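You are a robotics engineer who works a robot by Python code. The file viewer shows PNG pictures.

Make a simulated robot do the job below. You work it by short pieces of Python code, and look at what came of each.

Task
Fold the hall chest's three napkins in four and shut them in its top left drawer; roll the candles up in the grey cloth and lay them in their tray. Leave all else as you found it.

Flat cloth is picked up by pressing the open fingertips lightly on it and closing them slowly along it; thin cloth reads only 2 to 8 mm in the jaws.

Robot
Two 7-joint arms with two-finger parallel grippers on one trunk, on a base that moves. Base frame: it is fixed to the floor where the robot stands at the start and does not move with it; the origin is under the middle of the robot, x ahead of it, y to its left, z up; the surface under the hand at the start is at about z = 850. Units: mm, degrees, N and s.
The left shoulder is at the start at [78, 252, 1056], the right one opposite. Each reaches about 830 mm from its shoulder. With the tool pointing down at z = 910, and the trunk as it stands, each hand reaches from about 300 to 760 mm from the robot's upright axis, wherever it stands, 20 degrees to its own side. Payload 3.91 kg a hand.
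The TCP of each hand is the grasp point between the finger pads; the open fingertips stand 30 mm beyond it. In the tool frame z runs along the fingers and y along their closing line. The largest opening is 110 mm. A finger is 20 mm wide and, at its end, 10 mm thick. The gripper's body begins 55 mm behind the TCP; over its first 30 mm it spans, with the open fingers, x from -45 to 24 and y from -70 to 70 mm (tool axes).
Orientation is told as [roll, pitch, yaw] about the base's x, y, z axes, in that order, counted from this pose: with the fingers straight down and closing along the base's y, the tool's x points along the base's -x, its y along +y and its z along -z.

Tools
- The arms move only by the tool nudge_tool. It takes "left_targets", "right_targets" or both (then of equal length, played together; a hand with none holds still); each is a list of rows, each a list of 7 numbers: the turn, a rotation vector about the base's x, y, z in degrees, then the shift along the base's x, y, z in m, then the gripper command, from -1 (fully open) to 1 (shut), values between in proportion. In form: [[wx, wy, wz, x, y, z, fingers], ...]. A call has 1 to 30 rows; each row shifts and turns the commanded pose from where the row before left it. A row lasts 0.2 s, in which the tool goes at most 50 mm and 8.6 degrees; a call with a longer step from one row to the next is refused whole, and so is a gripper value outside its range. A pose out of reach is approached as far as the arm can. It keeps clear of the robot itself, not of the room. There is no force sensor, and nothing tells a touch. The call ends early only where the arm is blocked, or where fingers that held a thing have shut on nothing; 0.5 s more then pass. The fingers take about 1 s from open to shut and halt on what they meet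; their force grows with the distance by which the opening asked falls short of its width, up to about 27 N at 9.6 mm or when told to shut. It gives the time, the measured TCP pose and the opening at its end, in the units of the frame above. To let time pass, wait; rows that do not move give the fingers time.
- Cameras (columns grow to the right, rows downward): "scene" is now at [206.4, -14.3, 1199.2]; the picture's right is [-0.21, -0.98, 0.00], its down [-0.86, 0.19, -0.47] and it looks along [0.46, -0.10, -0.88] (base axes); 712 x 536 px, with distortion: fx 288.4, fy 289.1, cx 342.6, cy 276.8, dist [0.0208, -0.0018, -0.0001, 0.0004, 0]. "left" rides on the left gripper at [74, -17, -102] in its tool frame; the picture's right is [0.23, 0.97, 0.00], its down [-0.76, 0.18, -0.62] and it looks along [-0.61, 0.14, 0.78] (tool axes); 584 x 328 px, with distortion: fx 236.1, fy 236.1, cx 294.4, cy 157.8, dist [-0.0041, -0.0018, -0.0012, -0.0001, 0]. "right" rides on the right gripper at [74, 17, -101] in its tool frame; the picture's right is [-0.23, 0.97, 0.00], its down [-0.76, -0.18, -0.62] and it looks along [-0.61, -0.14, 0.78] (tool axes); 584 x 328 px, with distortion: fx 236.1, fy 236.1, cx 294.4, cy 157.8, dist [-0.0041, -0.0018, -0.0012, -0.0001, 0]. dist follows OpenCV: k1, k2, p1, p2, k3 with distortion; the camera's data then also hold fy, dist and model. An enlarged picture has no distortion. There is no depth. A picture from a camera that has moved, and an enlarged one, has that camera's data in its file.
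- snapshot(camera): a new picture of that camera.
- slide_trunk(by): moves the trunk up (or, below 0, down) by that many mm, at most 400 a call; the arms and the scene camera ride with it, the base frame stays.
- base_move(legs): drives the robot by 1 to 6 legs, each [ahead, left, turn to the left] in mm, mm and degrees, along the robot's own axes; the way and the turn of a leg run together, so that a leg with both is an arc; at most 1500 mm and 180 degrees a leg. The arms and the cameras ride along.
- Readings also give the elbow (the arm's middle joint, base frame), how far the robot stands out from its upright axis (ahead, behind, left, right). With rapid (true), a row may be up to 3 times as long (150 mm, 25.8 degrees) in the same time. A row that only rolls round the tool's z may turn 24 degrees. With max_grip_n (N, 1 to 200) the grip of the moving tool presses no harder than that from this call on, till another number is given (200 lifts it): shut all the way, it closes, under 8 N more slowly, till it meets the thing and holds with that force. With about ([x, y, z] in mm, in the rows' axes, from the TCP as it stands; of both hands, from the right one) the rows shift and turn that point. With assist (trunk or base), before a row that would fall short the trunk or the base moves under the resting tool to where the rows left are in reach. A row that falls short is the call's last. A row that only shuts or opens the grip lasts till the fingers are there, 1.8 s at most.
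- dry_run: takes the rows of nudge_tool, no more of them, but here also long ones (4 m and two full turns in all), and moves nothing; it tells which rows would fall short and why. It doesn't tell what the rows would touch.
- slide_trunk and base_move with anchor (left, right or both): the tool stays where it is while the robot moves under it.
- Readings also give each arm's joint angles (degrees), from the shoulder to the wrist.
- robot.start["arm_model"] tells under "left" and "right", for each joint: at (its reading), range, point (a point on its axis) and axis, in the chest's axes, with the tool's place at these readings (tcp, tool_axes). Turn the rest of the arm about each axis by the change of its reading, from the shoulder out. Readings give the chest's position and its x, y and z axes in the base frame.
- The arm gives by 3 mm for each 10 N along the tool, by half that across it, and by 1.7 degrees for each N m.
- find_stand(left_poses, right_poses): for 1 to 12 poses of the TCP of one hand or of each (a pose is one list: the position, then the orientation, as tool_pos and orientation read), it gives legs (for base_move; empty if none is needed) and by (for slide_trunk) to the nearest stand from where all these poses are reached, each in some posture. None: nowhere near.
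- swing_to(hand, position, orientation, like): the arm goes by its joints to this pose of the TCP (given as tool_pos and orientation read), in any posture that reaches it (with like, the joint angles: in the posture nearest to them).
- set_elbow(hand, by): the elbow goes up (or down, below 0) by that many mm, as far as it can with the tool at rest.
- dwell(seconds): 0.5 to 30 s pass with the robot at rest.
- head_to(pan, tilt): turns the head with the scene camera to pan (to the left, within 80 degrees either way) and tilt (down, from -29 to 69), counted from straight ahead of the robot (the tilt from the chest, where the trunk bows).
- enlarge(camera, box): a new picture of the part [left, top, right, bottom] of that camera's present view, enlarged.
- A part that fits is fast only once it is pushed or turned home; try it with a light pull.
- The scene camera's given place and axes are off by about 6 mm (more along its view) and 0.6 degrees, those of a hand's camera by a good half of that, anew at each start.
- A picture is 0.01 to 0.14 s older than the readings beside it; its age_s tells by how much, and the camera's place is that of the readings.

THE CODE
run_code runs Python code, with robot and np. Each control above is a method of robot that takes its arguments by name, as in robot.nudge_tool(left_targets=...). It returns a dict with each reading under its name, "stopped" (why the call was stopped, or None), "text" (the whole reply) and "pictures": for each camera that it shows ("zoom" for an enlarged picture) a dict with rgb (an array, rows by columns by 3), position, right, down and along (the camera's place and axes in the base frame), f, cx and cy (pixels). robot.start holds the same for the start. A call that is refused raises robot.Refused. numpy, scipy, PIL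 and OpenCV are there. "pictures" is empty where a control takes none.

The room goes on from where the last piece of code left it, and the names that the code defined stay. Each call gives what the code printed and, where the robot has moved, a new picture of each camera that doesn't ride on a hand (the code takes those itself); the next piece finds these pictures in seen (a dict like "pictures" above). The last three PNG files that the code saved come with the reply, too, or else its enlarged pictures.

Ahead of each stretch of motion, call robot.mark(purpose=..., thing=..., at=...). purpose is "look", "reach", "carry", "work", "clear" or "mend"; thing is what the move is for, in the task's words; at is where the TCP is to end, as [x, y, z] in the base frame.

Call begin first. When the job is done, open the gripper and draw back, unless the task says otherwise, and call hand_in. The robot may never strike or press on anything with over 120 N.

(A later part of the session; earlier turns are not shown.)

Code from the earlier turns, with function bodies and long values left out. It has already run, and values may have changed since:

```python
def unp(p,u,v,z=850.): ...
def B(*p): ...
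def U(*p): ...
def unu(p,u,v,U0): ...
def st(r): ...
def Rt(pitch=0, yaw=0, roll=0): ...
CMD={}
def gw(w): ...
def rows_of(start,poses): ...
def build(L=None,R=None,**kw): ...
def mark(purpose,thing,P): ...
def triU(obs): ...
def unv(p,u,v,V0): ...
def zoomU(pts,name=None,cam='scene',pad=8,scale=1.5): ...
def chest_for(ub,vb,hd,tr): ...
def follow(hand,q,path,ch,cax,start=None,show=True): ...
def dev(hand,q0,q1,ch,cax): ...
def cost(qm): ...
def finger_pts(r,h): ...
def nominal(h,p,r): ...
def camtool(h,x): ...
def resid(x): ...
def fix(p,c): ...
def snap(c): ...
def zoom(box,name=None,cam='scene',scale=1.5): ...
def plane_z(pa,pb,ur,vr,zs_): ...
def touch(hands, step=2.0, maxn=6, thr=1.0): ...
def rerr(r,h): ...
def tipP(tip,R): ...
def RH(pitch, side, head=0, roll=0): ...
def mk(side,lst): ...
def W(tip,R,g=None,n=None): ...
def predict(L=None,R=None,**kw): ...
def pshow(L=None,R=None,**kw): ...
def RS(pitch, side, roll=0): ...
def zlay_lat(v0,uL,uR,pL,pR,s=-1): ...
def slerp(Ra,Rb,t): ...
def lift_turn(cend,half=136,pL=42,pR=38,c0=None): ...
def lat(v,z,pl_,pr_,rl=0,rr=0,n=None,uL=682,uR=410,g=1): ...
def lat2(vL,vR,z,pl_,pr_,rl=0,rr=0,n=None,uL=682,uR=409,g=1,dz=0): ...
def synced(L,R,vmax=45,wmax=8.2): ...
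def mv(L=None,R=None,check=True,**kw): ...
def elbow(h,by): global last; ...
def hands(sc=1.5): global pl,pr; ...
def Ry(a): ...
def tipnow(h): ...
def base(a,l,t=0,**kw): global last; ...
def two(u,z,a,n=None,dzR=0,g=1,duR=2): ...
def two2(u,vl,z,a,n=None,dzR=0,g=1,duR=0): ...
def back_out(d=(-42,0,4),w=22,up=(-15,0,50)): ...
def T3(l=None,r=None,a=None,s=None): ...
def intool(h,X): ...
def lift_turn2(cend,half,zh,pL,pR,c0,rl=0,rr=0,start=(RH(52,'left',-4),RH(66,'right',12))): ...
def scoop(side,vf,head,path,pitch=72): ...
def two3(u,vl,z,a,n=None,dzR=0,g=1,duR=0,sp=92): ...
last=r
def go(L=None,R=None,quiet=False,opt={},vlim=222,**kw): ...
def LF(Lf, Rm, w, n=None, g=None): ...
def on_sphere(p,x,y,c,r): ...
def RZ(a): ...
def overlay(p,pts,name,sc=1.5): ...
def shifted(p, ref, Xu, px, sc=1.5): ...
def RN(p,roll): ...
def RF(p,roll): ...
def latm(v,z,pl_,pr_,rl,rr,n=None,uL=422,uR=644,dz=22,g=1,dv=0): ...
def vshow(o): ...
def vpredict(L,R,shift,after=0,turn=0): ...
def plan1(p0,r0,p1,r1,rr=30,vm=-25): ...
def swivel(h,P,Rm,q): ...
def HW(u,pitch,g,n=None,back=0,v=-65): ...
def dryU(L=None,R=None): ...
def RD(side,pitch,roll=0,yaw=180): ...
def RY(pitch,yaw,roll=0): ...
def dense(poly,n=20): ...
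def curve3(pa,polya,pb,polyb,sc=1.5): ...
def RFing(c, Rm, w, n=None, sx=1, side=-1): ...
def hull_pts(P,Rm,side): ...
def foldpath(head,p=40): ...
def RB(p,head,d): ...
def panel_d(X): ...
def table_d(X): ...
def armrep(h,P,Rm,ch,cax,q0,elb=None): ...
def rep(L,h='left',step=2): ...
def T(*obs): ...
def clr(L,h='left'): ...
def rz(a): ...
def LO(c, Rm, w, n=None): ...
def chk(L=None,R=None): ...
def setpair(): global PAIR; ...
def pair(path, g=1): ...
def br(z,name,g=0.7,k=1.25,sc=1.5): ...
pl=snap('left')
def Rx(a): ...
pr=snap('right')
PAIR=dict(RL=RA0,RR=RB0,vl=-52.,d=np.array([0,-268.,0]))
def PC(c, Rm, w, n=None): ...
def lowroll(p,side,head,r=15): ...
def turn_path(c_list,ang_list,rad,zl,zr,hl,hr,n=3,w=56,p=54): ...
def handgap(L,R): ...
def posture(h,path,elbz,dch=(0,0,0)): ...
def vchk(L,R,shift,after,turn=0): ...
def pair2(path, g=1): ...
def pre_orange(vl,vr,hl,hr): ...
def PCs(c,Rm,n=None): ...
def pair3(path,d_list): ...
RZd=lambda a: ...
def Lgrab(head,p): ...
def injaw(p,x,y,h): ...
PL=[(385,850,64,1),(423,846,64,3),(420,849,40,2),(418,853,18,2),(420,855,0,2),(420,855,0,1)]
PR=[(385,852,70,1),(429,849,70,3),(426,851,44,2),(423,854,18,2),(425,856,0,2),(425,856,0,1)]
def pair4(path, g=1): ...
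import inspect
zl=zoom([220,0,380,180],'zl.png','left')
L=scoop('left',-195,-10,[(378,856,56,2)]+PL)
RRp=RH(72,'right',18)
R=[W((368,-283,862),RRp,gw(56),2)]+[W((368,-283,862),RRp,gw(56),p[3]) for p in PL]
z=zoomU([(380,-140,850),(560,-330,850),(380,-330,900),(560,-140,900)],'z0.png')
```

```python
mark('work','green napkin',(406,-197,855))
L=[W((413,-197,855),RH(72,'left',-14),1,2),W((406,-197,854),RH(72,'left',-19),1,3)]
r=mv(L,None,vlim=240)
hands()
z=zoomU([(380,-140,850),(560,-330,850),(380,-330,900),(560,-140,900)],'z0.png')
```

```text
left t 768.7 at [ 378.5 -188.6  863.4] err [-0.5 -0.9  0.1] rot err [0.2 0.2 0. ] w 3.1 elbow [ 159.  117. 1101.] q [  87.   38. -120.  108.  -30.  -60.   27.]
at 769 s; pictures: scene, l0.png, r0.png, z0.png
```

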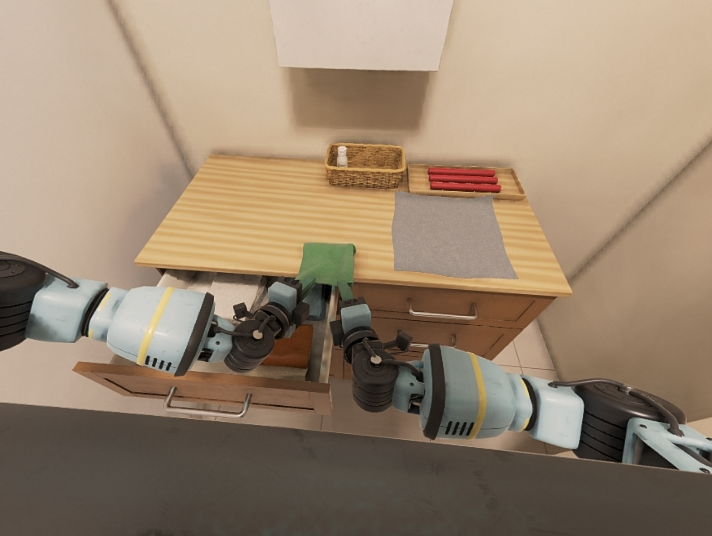

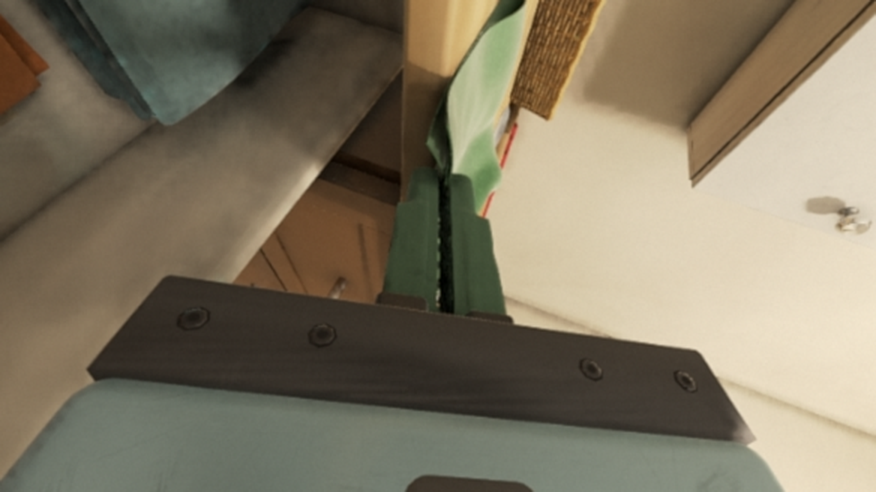

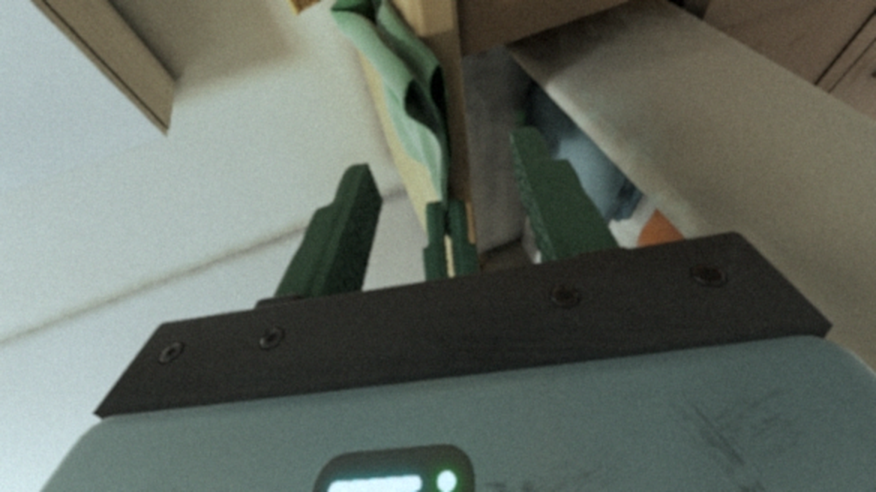

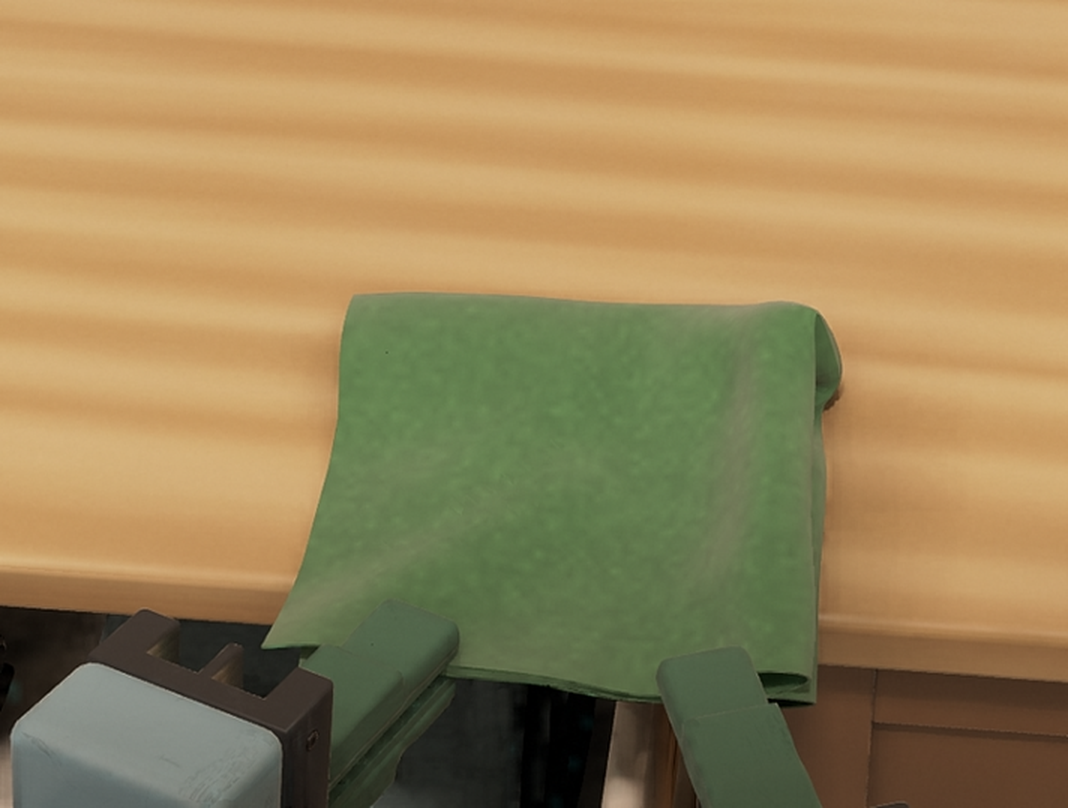

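```python
print(T((pr,443,66),(z,816,704)), T((pr,413,80),(z,808,678)))
for nm,x,y,zz in [('near R low',816,704,848),('near R top',808,678,860),('near mid',640,695,850),('near L',262,646,850),('far L',352,296,865),('far R',815,310,875)]:
    print(nm,U(unp(z,x/1.5,y/1.5,zz)).round(1))
print(U(unp(pr,443/1.5,66/1.5,848)).round(1))
zo=zoomU([(190,-20,690),(420,-260,690)],'zo.png')
```

```text
(array([ 409.5, -302.3,  843.8]), array([1.2, 1.2])) (array([ 407.4, -300.8,  857.9]), array([0.3, 0.3]))
near R low [ 407.4 -303.2  848. ]
near R top [ 406.1 -301.   860. ]
near mid [ 404.7 -260.5  850. ]
near L [ 411.2 -166.2  850. ]
far L [ 517.9 -171.6  865. ]
far R [ 514. -295.  875.]
[ 393.1 -310.8  848. ]
at 769 s; pictures: zo.png
```

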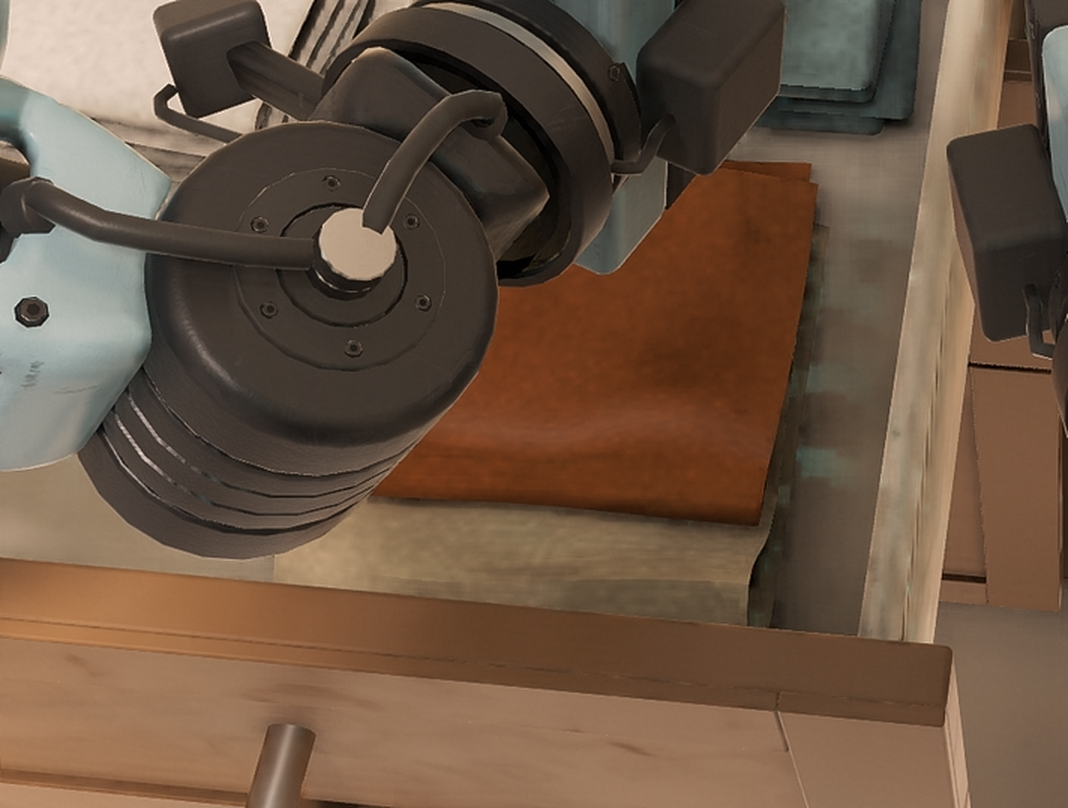

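```python
PR2=[(385,852,70,1),(427,849,70,3),(424,851,44,2),(421,854,18,2),(421,856,0,2),(421,856,0,1)]
R=scoop('right',-282,18,PR2)
L=[(CMD['left']['P'],CMD['left']['R'],1,p[3]) for p in PR2]
chk(None,R); print(handgap(L,R))
mark('reach','green napkin',(421,-278,856))
r=mv(None,R,vlim=240)
hands()
z=zoomU([(380,-140,850),(560,-330,850),(380,-330,900),(560,-140,900)],'z0.png')
```

```text
right err 0.0 fore-panel 147 wrist-table/panel [156. 104.] hull panel 51.0 table 89.0 low v None | elbow v -653.0 -630.0 end [ 141. -635.  982.] q2 15.0 q4 100.0 q6 -64.0 -58.0 q7 -2.0 -1.0
[48. 42. 37. 35. 35. 35. 36. 36. 36. 36. 36.]
right t 771.0 at [ 395.1 -287.3  865. ] err [ 1.3 -0.1 -0.3] rot err [-0.2 -0.1 -0.2] w 3.5 elbow [ 141. -634.  983.] q [ 62.  16. -87.  92. -27. -60.  -2.]
at 771 s; pictures: scene, l0.png, r0.png, z0.png
```

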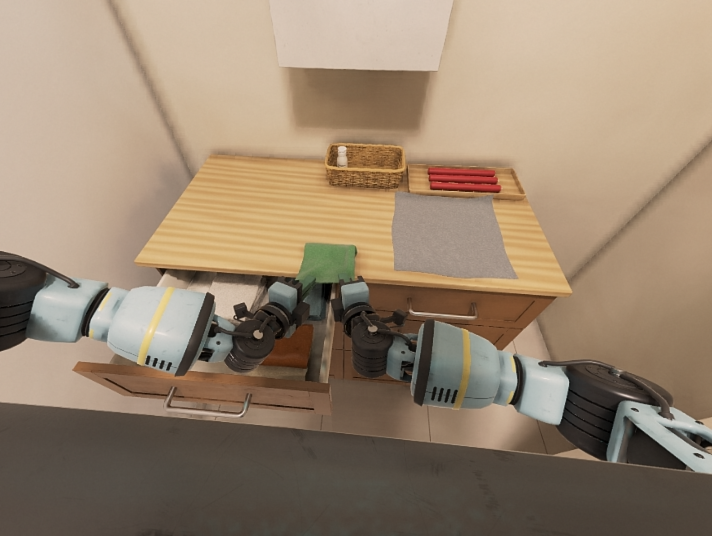

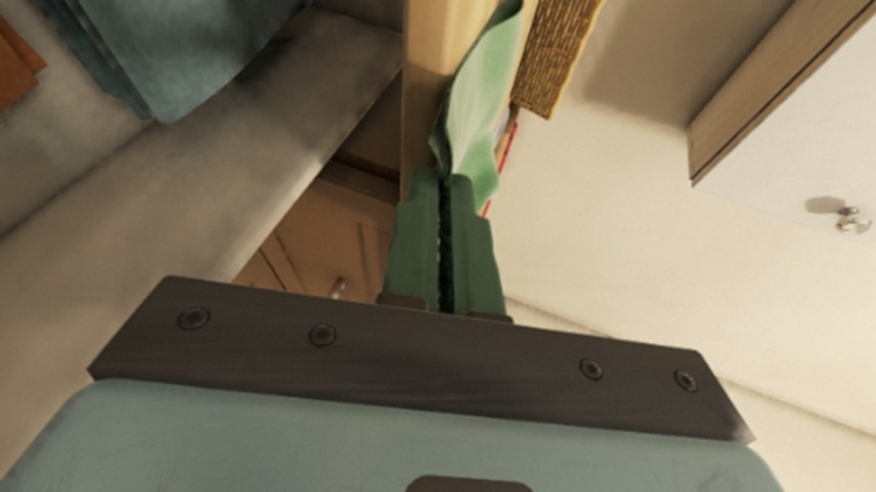

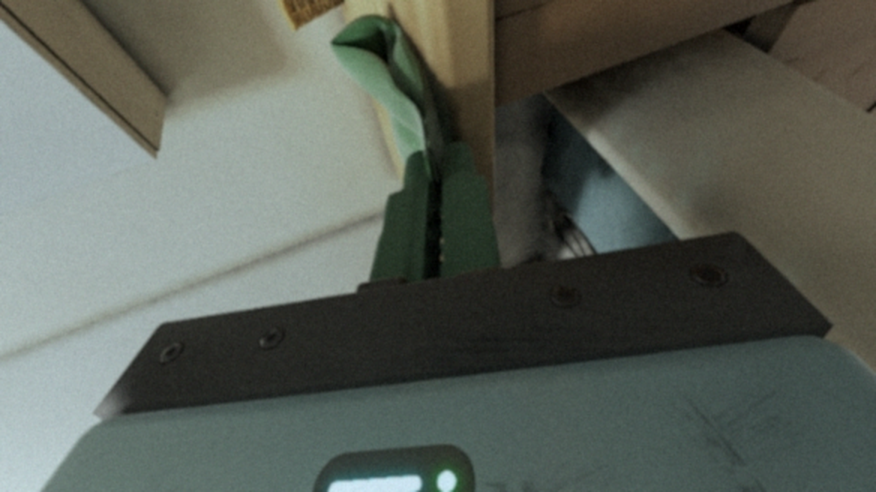

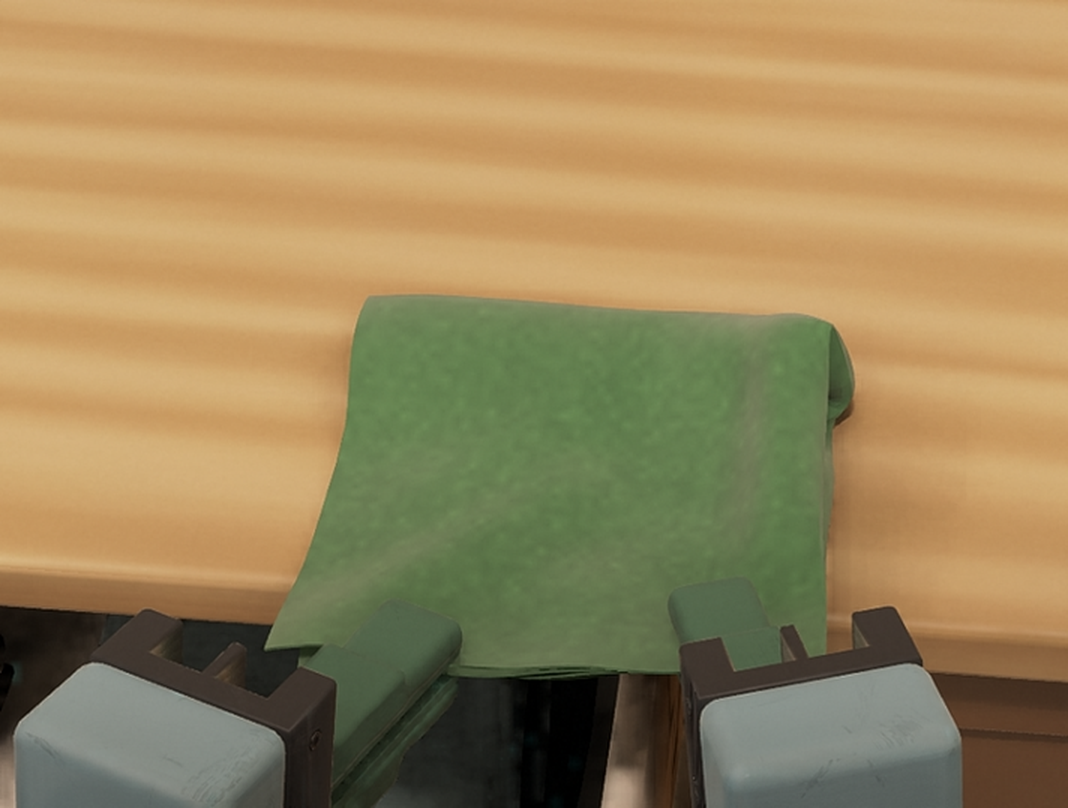

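```python
setpair(); print(PAIR['vl'],PAIR['d'])
DV=-92-PAIR['vl']
def rows(p): return [(u,z,a,a,dv,n)+tuple(g) for u,z,a,dv,n,*g in p]
lift=[(402,900,10,0,2),(402,955,32,15,3),(380,968,50,45,3),(330,948,64,80,3)]
lay=[(290,900,75,DV,3),(246,851,85,DV,3),(240,827,85,DV,2),(266,798,83,DV,2),(293,768,80,DV,2),(312,749,76,DV,2),(326,735,71,DV,2)]
rel=[(335,735,66,DV,2,gw(26)),(345,738,59,DV,2,gw(26)),(344,780,58,DV,2,gw(26)),(340,865,58,DV,3,gw(26))]
L,R=pair2(rows(lift+lay+rel))
chk(L,R); print(handgap(L,R))
for sh in [(0,30,0),(0,45,0),(0,60,0)]: vchk(L,R,sh,4)
L_,R_=synced(L,R); ps_=build(L_,R_); n=len(ps_['left']); idx=list(range(1,n,2))
print(robot.dry_run(**{h+'_targets':rows_of(CMD[h],[ps_[h][i] for i in idx]) for h in ps_})['text'])
```

```text
-197.0 [ 15.         -81.42588334   2.        ]
left err 0.0 fore-panel 162 wrist-table/panel [108. 130.] hull panel 43.0 table 23.0 low v None | elbow v 127.0 179.0 end [ 132.  175. 1242.] q2 40.0 q4 120.0 q6 -58.0 -22.0 q7 -62.0 24.0
right err 0.0 fore-panel 145 wrist-table/panel [ 97. 133.] hull panel 39.0 table 14.0 low v None | elbow v -644.0 -478.0 end [ 186. -523. 1036.] q2 -11.0 q4 102.0 q6 -89.0 -60.0 q7 -41.0 -7.0
[36. 36. 36. 36. 36. 36. 36. 36. 36. 36. 36. 36. 36. 36. 36. 36. 36. 36. 36. 36. 36. 36. 36. 36. 36. 36. 36. 36. 36. 36. 36. 36. 36. 36. 36. 36.]
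(0, 30, 0)  | l err 0 fore 172 wr [108. 130.] Ev 127..194 Ez 1237 q2 37 q4 89..120 q6 -58 q7 -56..23 | r err 0 fore 144 wr [ 97. 133.] Ev -644..-484 Ez 1033 q2 -5 q4 56..103 q6 -89 q7 -40..-7
(0, 45, 0)  | l err 0 fore 171 wr [108. 130.] Ev 128..201 Ez 1232 q2 36 q4 89..119 q6 -58 q7 -54..23 | r err 0 fore 144 wr [ 97. 133.] Ev -644..-485 Ez 1032 q2 -2 q4 59..104 q6 -89 q7 -39..-7
(0, 60, 0)  | l err 0 fore 171 wr [108. 130.] Ev 128..208 Ez 1228 q2 34 q4 89..119 q6 -58 q7 -51..23 | r err 0 fore 144 wr [ 97. 133.] Ev -643..-486 Ez 1032 q2 1 q4 62..104 q6 -89 q7 -39..-7
every row is in reach
at 771 s; pictures: scene
```

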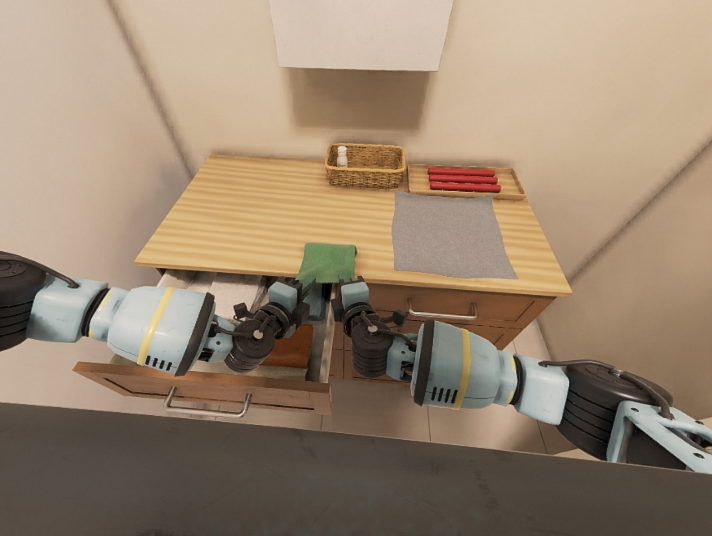

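```python
L,R=pair2(rows(lift+lay[:2]))
mark('carry','green napkin',(326,-92,735))
r=mv(L,R,vlim=240)
hands()
z=zoomU([(180,-20,690),(420,-260,690),(246,-130,870)],'z0.png')
```

```text
left t 774.9 at [253.5 -86.  880.6] err [ 0.6 -3.3  1.9] rot err [-0.5 -0.4  0.1] w 3.1 elbow [ 127.  182. 1209.] q [ 111.   53. -123.  109.  108.  -55.  -51.]
right t 774.9 at [ 257.5 -181.4  865.9] err [1.3 0.8 1.8] rot err [ 0.3 -0.2  0.4] w 3.5 elbow [ 171. -517. 1014.] q [ 69.  -5. -69.  75.  64. -87. -24.]
at 777 s; pictures: scene, l0.png, r0.png, z0.png
```

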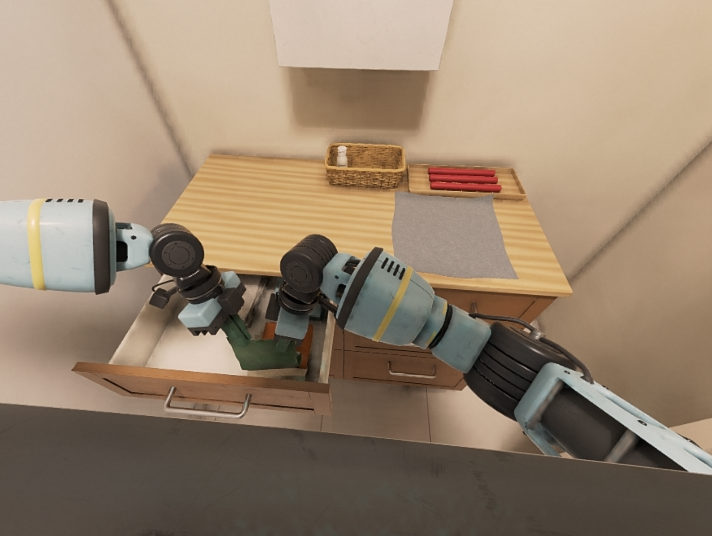

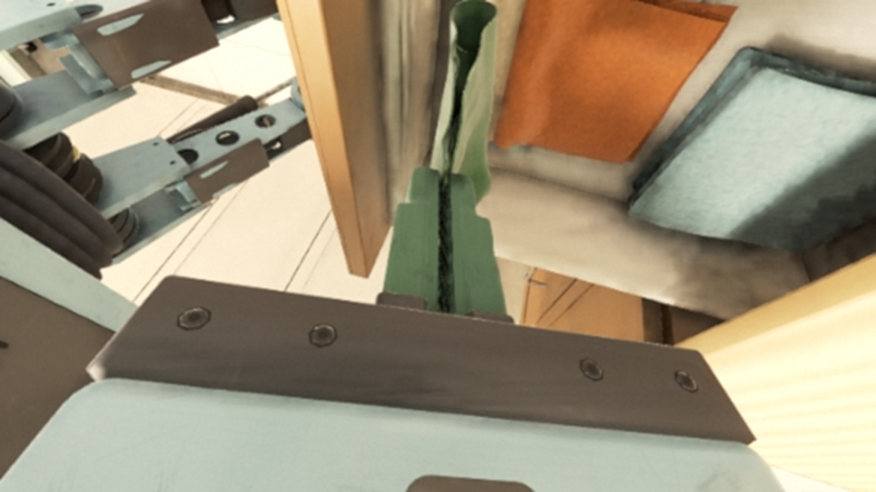

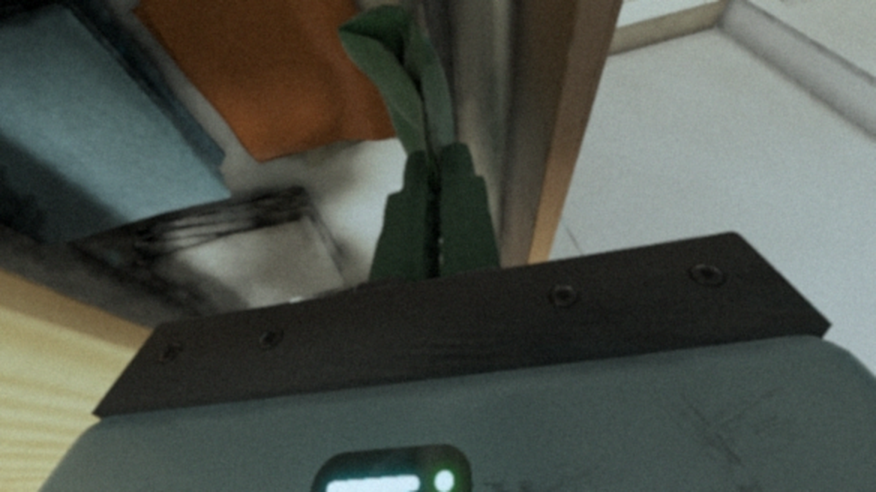

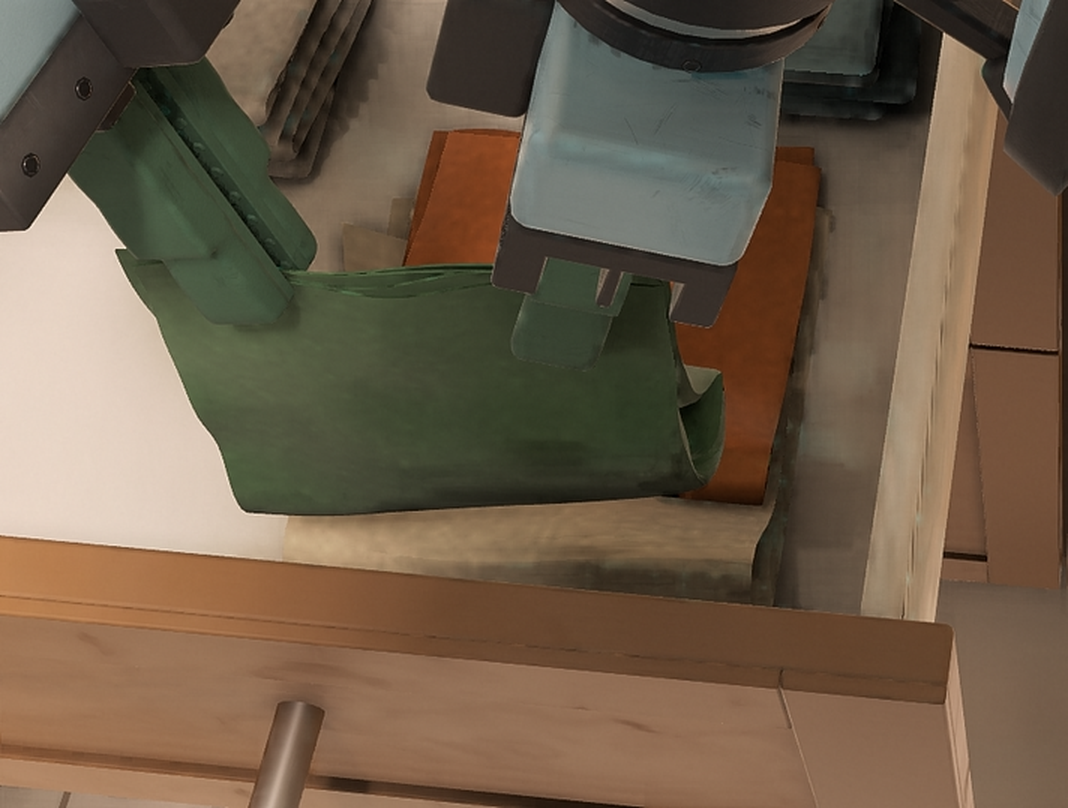

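```python
print('low L back',T((pl,455,8),(z,245,511)))
print('low R back',T((pr,405,12),(z,705,487)))
print('low R front',T((pr,340,30),(z,722,375)))
print('orange far R',T((pl,628,162),(z,820,166)))
print('orange far L',T((pl,738,7),(z,433,131)), T((pr,258,161),(z,433,131)))
print('orange near R',T((pl,497,146),(z,762,503)))
for nm,x,y in [('beige near L',285,517),('beige nr R',768,507),('beige nr R2',752,580),('orange nr R',762,503)]:
    print(nm,[U(unp(z,x/1.5,y/1.5,zz)).round() for zz in (690,705)])
print(tipnow('left'),tipnow('right'))
```

```text
low L back (array([225.9, -72. , 752.8]), array([1.6, 1.6]))
low R back (array([ 242.8, -198. ,  758.6]), array([0.6, 0.6]))
low R front (array([ 274.7, -197.1,  758.3]), array([1., 1.]))
orange far R (array([ 389.2, -199.3,  669.6]), array([0., 0.]))
orange far L (array([385.3, -66.6, 673.8]), array([2.7, 2.7])) (array([394.5, -61.1, 655. ]), array([3.3, 3.3]))
orange near R (array([ 266.9, -203.2,  690.9]), array([2.3, 2.3]))
beige near L [array([248., -61., 690.]), array([243., -67., 705.])]
beige nr R [array([ 264., -205.,  690.]), array([ 258., -207.,  705.])]
beige nr R2 [array([ 242., -203.,  690.]), array([ 237., -206.,  705.])]
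orange nr R [array([ 265., -203.,  690.]), array([ 260., -205.,  705.])]
[246. -92. 851.] [ 249.29972554 -173.42588334  836.23139101]
at 777 s; pictures: none, as the robot has not moved
```

```python
lay2=[(242,824,85,DV,2),(269,795,83,DV,2),(296,766,80,DV,2),(315,747,76,DV,2),(329,733,71,DV,2)]
L,R=pair2(rows(lay2))
chk(L,R)
mark('carry','green napkin',(329,-92,733))
r=mv(L,R,vlim=240)
hands()
z=zoomU([(180,-20,690),(420,-260,690),(246,-130,800)],'z0.png')
```

```text
left err 0.0 fore-panel 180 wrist-table/panel [104. 144.] hull panel 45.0 table 22.0 low v None | elbow v 137.0 180.0 end [ 160.  137. 1145.] q2 42.0 q4 107.0 q6 -54.0 -37.0 q7 -61.0 -51.0
right err 0.0 fore-panel 155 wrist-table/panel [ 94. 145.] hull panel 40.0 table 15.0 low v None | elbow v -517.0 -476.0 end [ 156. -476. 1011.] q2 -12.0 q4 74.0 q6 -86.0 -64.0 q7 -42.0 -24.0
left t 779.3 at [329.1 -84.7 762.6] err [ 0.1 -1.9  1.1] rot err [-0.3 -0.2 -0.1] w 3.1 elbow [ 158.  137. 1143.] q [  95.   42. -122.   87.   99.  -37.  -59.]
right t 779.3 at [ 337.4 -182.   747.9] err [ 1.6  0.2 -0.2] rot err [0.2 0.2 0.3] w 3.5 elbow [ 154. -472. 1013.] q [ 67. -12. -73.  44.  55. -64. -44.]
at 779 s; pictures: scene, l0.png, r0.png, z0.png
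```

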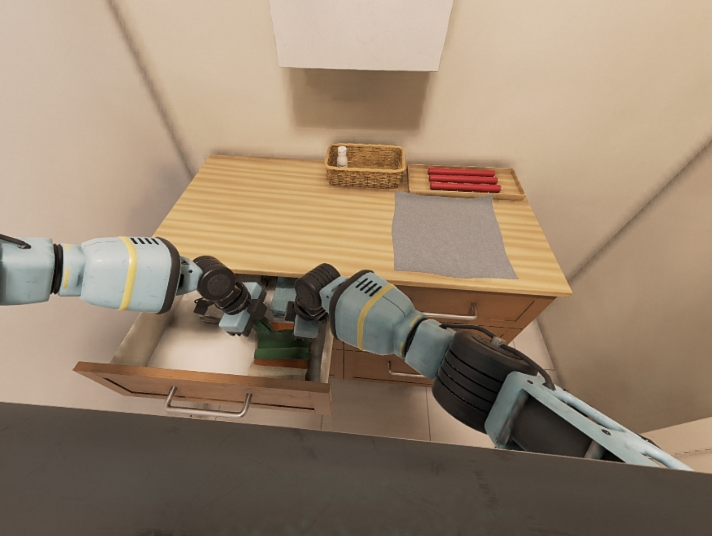

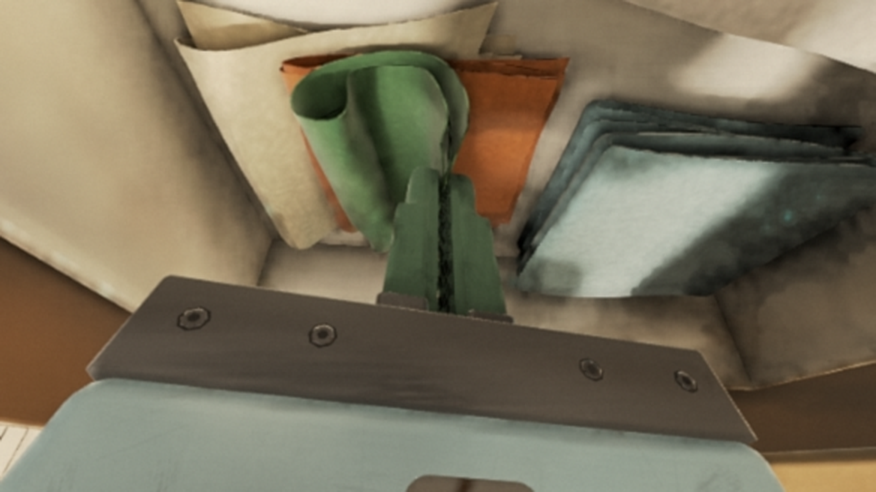

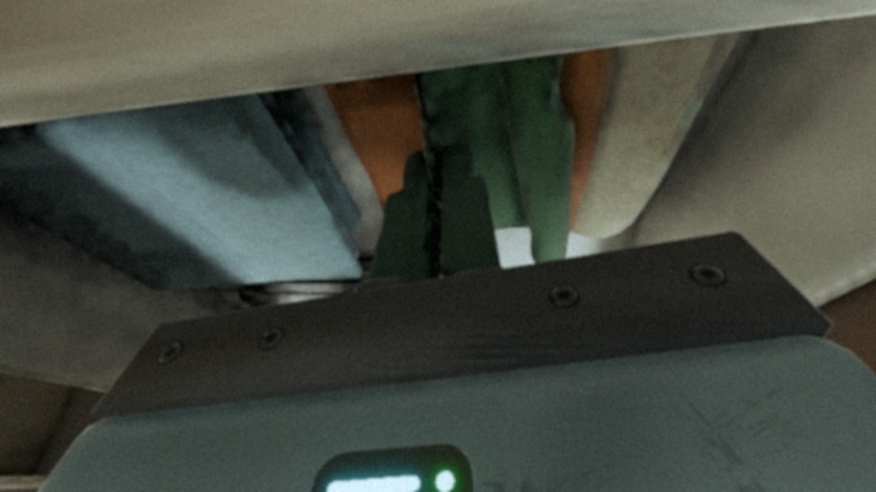

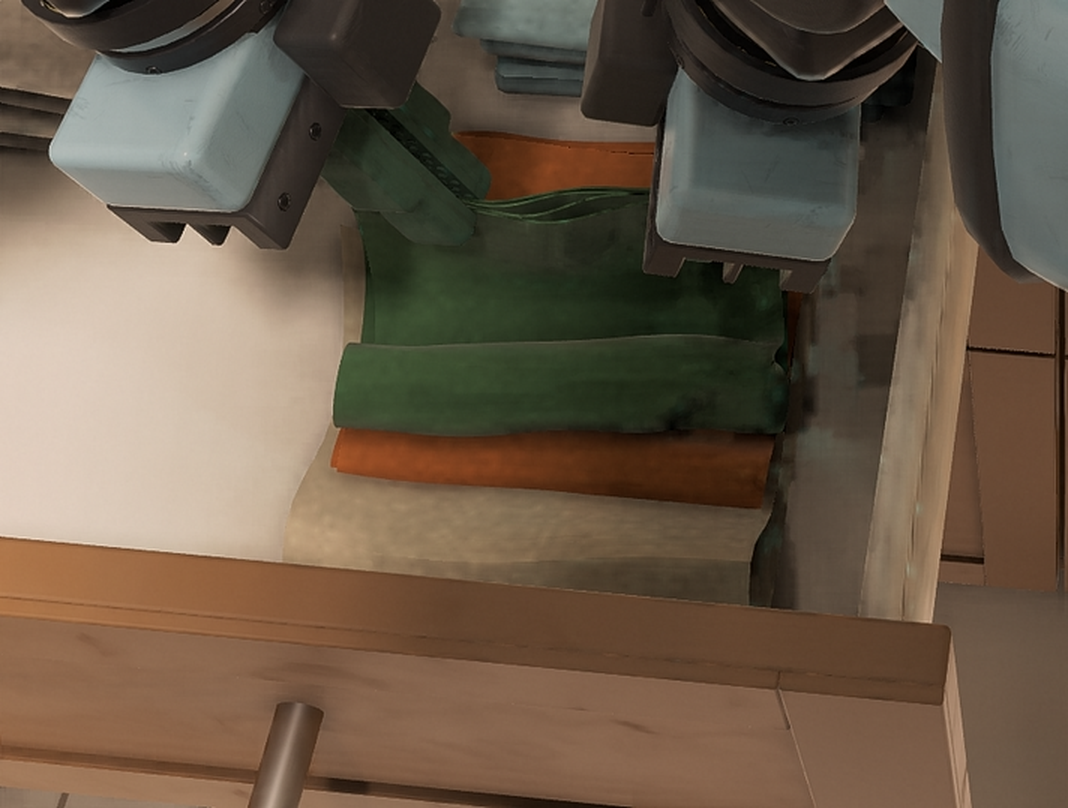

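```python
zl=zoom([170,0,400,180],'zl.png','left'); zr=zoom([240,20,440,200],'zr.png','right')
print('tube back L',T((pl,293,100),(z,335,420)))
print('tube front-top L',T((pl,345,110),(z,346,345)))
print('orange near L',T((pl,281,68),(z,332,466)))
print('orange far L',T((pl,569,59),(z,452,133)))
print('beige near L',T((pl,176,42),(z,285,560)))
for x,y in [(293,100),(310,120),(345,110),(350,80),(380,66),(420,68),(445,100),(445,150),(310,72),(350,56),(400,50),(440,58),(465,95),(465,135),(450,170)]:
    print((x,y),unv(pl,x/1.5,y/1.5,-66).round(1))
```

```text
tube back L (array([269.8, -75.5, 712.7]), array([1., 1.]))
tube front-top L (array([291.1, -73.9, 717.3]), array([1.2, 1.2]))
orange near L (array([261.6, -72.9, 697. ]), array([1., 1.]))
orange far L (array([389.9, -71.1, 666.4]), array([2.7, 2.7]))
beige near L (array([229.1, -66.3, 701.7]), array([4.2, 4.2]))
(293, 100) [273.9 -66.  723.9]
(310, 120) [282.  -66.  733.3]
(345, 110) [292.6 -66.  726.1]
(350, 80) [291.3 -66.  708.6]
(380, 66) [301.3 -66.  697.2]
(420, 68) [317.3 -66.  695.2]
(445, 100) [328.1 -66.  714. ]
(445, 150) [328.7 -66.  740.9]
(310, 72) [275.9 -66.  706.5]
(350, 56) [288.7 -66.  692.8]
(400, 50) [308.1 -66.  684. ]
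(440, 58) [325.2 -66.  686.2]
(465, 95) [335.8 -66.  709.5]
(465, 135) [335.7 -66.  732.3]
(450, 170) [330.6 -66.  749.9]
at 779 s; pictures: zl.png, zr.png
```

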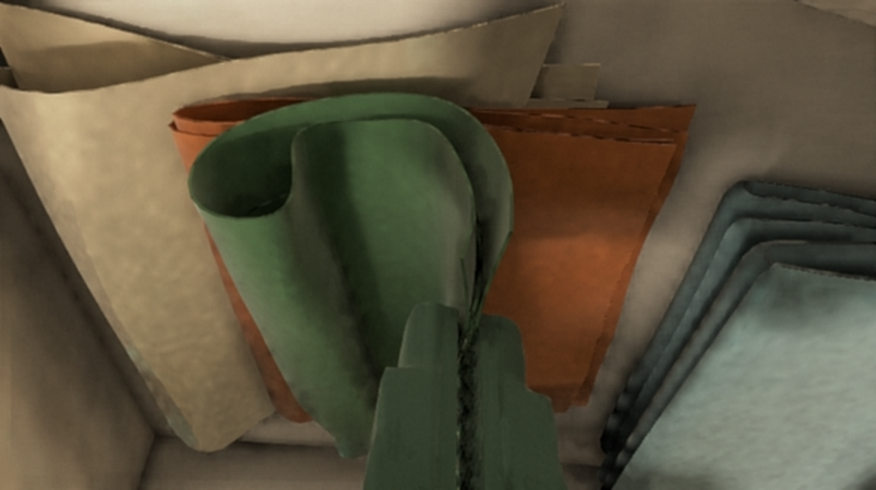

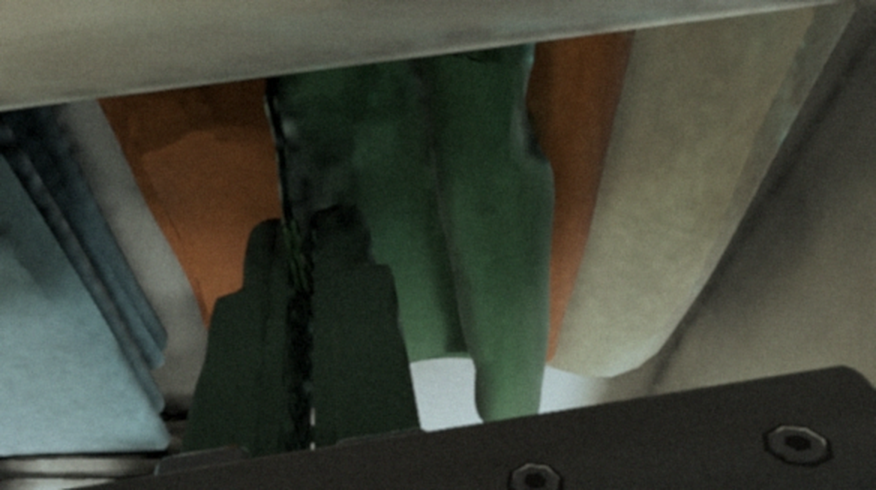

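```python
fin=[(341,725,66,DV,2),(350,721,61,DV,2),(352,721,59,DV,2,gw(26)),(354,732,57,DV,2,gw(26)),(349,780,57,DV,2,gw(26)),(336,865,58,DV,3,gw(26))]
L,R=pair2(rows(fin))
chk(L,R); print([ (w[0]+w[1][:,2]*30).round() for w in R])
```

```text
left err 0.0 fore-panel 158 wrist-table/panel [103. 129.] hull panel 53.0 table 15.0 low v None | elbow v 136.0 188.0 end [ 118.  188. 1214.] q2 42.0 q4 111.0 q6 -40.0 -26.0 q7 -58.0 -39.0
right err 0.0 fore-panel 136 wrist-table/panel [ 92. 134.] hull panel 61.0 table 7.0 low v (np.float64(-228.0), np.float64(-228.0), np.float64(765.0)) | elbow v -525.0 -474.0 end [ 186. -525. 1036.] q2 -12.0 q4 77.0 q6 -77.0 -56.0 q7 -42.0 -24.0
[array([ 349., -173.,  712.]), array([ 359., -173.,  709.]), array([ 361., -173.,  709.]), array([ 364., -173.,  721.]), array([ 359., -173.,  769.]), array([ 346., -173.,  853.])]
at 779 s; pictures: none, as the robot has not moved
```

```python
L,R=pair2(rows(fin[:2]))
r=mv(L,R,vlim=240)
L,R=pair2(rows(fin[2:]))
mark('clear','green napkin',(336,-92,865))
r=mv(L,R,vlim=240)
hands()
z=zoomU([(180,-20,690),(420,-260,690),(246,-130,800)],'z0.png')
```

```text
left t 780.5 at [344.9 -84.5 748.9] err [-0.1 -1.8 -0.2] rot err [-0.   0.2 -0.4] w 3.1 elbow [ 154.  140. 1133.] q [  93.   43. -121.   88.   84.  -29.  -50.]
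right t 780.5 at [ 354.9 -182.2  736.8] err [ 1.   0.1 -0.3] rot err [0.3 0.2 0.1] w 3.5 elbow [ 151. -478. 1005.] q [ 66. -11. -76.  47.  46. -57. -39.]
left t 782.8 at [329.  -84.1 892.8] err [-0.6 -1.4  0. ] rot err [ 0.   0.1 -0.3] w 26.2 elbow [ 116.  190. 1207.] q [ 110.   55. -119.  111.   80.  -42.  -40.]
right t 782.8 at [ 340.4 -183.3  881.6] err [ 1.3 -1.1  0.3] rot err [ 0.1 -0.4 -0.2] w 26.2 elbow [ 187. -526. 1037.] q [ 74.  -3. -74.  78.  45. -77. -24.]
at 783 s; pictures: scene, l0.png, r0.png, z0.png
```

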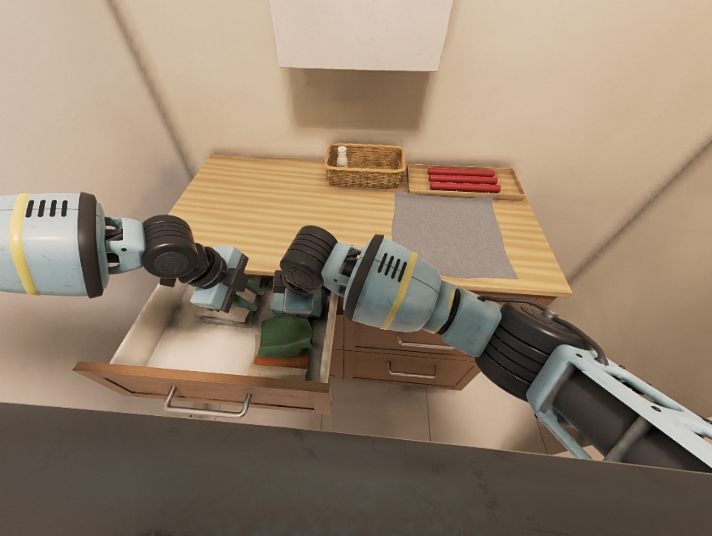

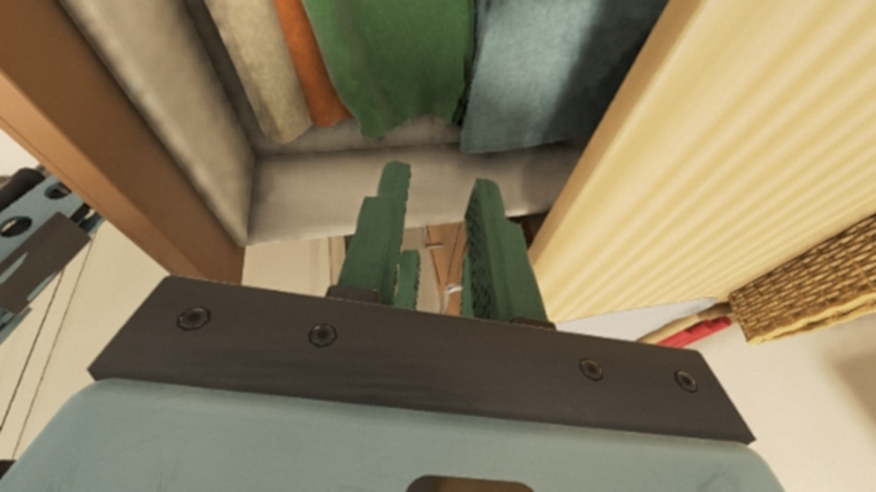

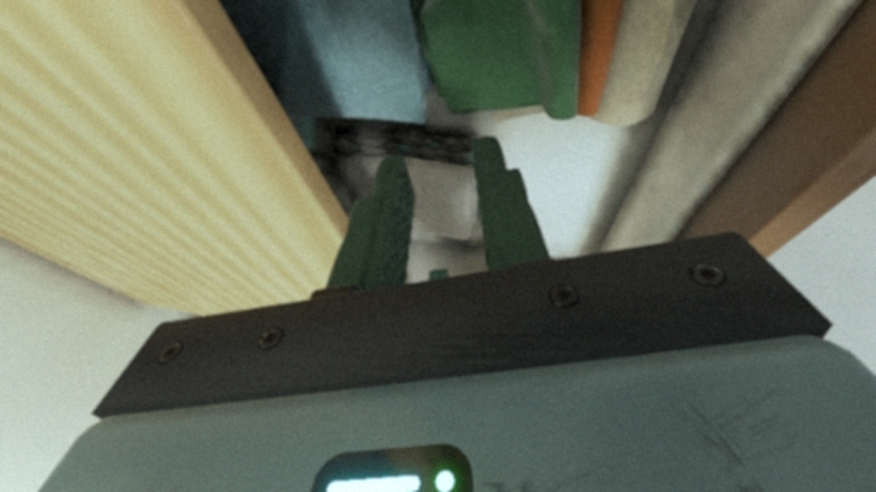

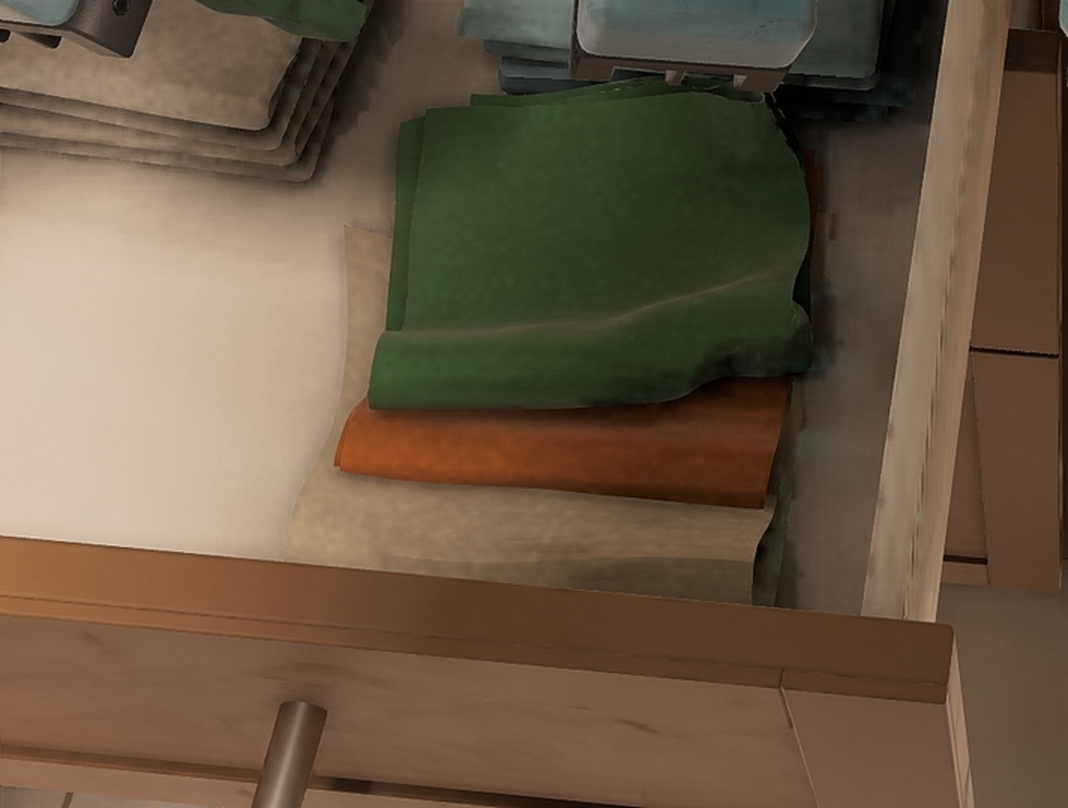

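```python
zl=zoom([170,0,360,110],'zl.png','left'); zr=zoom([250,0,430,100],'zr.png','right')
z2=zoomU([(350,-50,690),(430,-230,690),(400,-130,730)],'z2.png')
for nm,x,y,zz in [('c1',400,122,686),('c2',427,109,690),('c3',472,95,688),('near L',370,407,705),('near R',808,372,705)]:
    print(nm,U(unp(z,x/1.5,y/1.5,zz)).round(1))
```

```text
c1 [385.4 -58.1 686. ]
c2 [389.  -67.3 690. ]
c3 [396.7 -80.4 688. ]
near L [278.7 -81.7 705. ]
near R [ 301.7 -211.8  705. ]
at 783 s; pictures: zl.png, zr.png, z2.png
```

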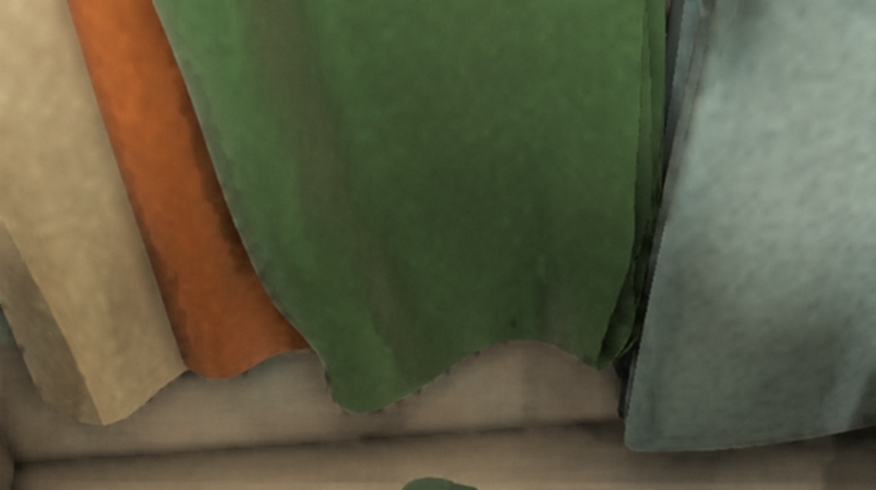

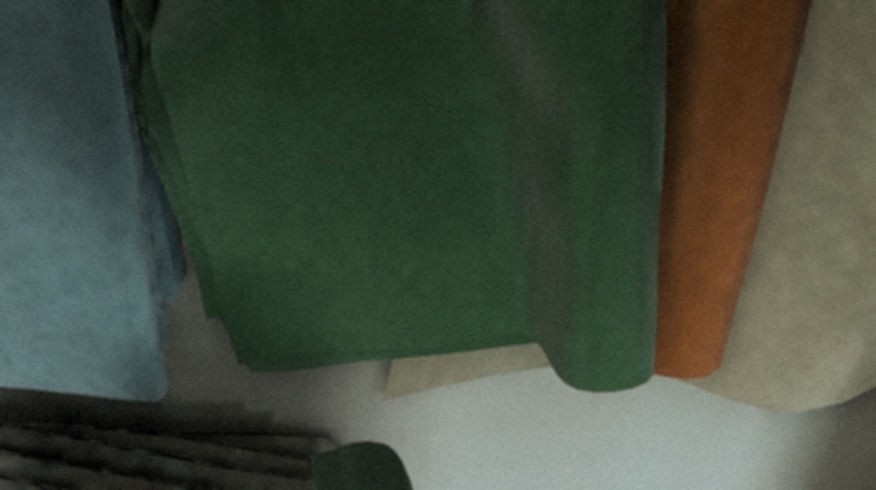

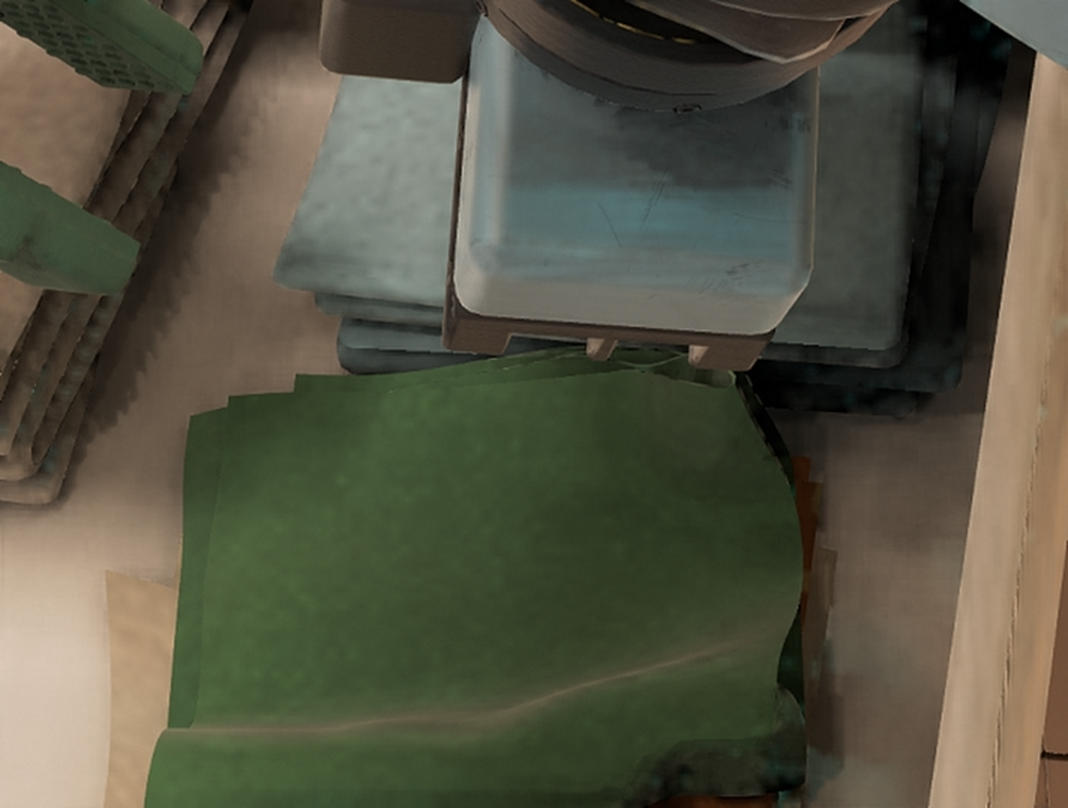

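```python
print(T((zl,598,365),(z2,738,378)), T((zl,350,410),(z2,805,775)), T((zl,540,340),(z2,800,560)))
print(T((zr,248,370),(z2,229,397)), T((zr,205,317),(z2,297,375)), T((zr,650,385),(z,370,407)))
st(last)
```

```text
(array([ 386.3, -185.1,  716.5]), array([2.4, 2.4])) (array([ 310. , -211.7,  697.8]), array([1.9, 1.9])) (array([ 370.1, -200.4,  680.3]), array([4.6, 4.6]))
(array([389.6, -66.5, 682.7]), array([3., 3.])) (array([403. , -76.6, 672.1]), array([2.5, 2.5])) (array([280. , -80.6, 700.2]), array([0.7, 0.7]))
stopped None; time_s 782.8; robot x, y, heading [-158.3, -309.0, -5.3]; stands out [520.0, 280.0, 590.0, 310.0]; chest position [-141.6, -309.4, 1219.5]; chest axes [[0.9503, -0.0845, -0.2997], [0.0886, 0.9961, 0.0], [0.2985, -0.0266, 0.954]]; trunk travel left (down, up) [-469.0, 46.0]; head pan, tilt [5.0, 51.9]; 
left uvz [329.  -84.1 892.8] ori [15.4, -16.0, -105.9] w 26.2 elbow [ 116.  190. 1207.] q [109.5, 55.3, -119.0, 111.2, 79.6, -42.2, -40.3]
right uvz [ 340.4 -183.3  881.6] ori [-15.7, -15.2, 94.4] w 26.2 elbow [ 187. -526. 1037.] q [73.7, -2.9, -74.2, 77.6, 45.3, -77.0, -23.8]
at 783 s; pictures: none, as the robot has not moved
```

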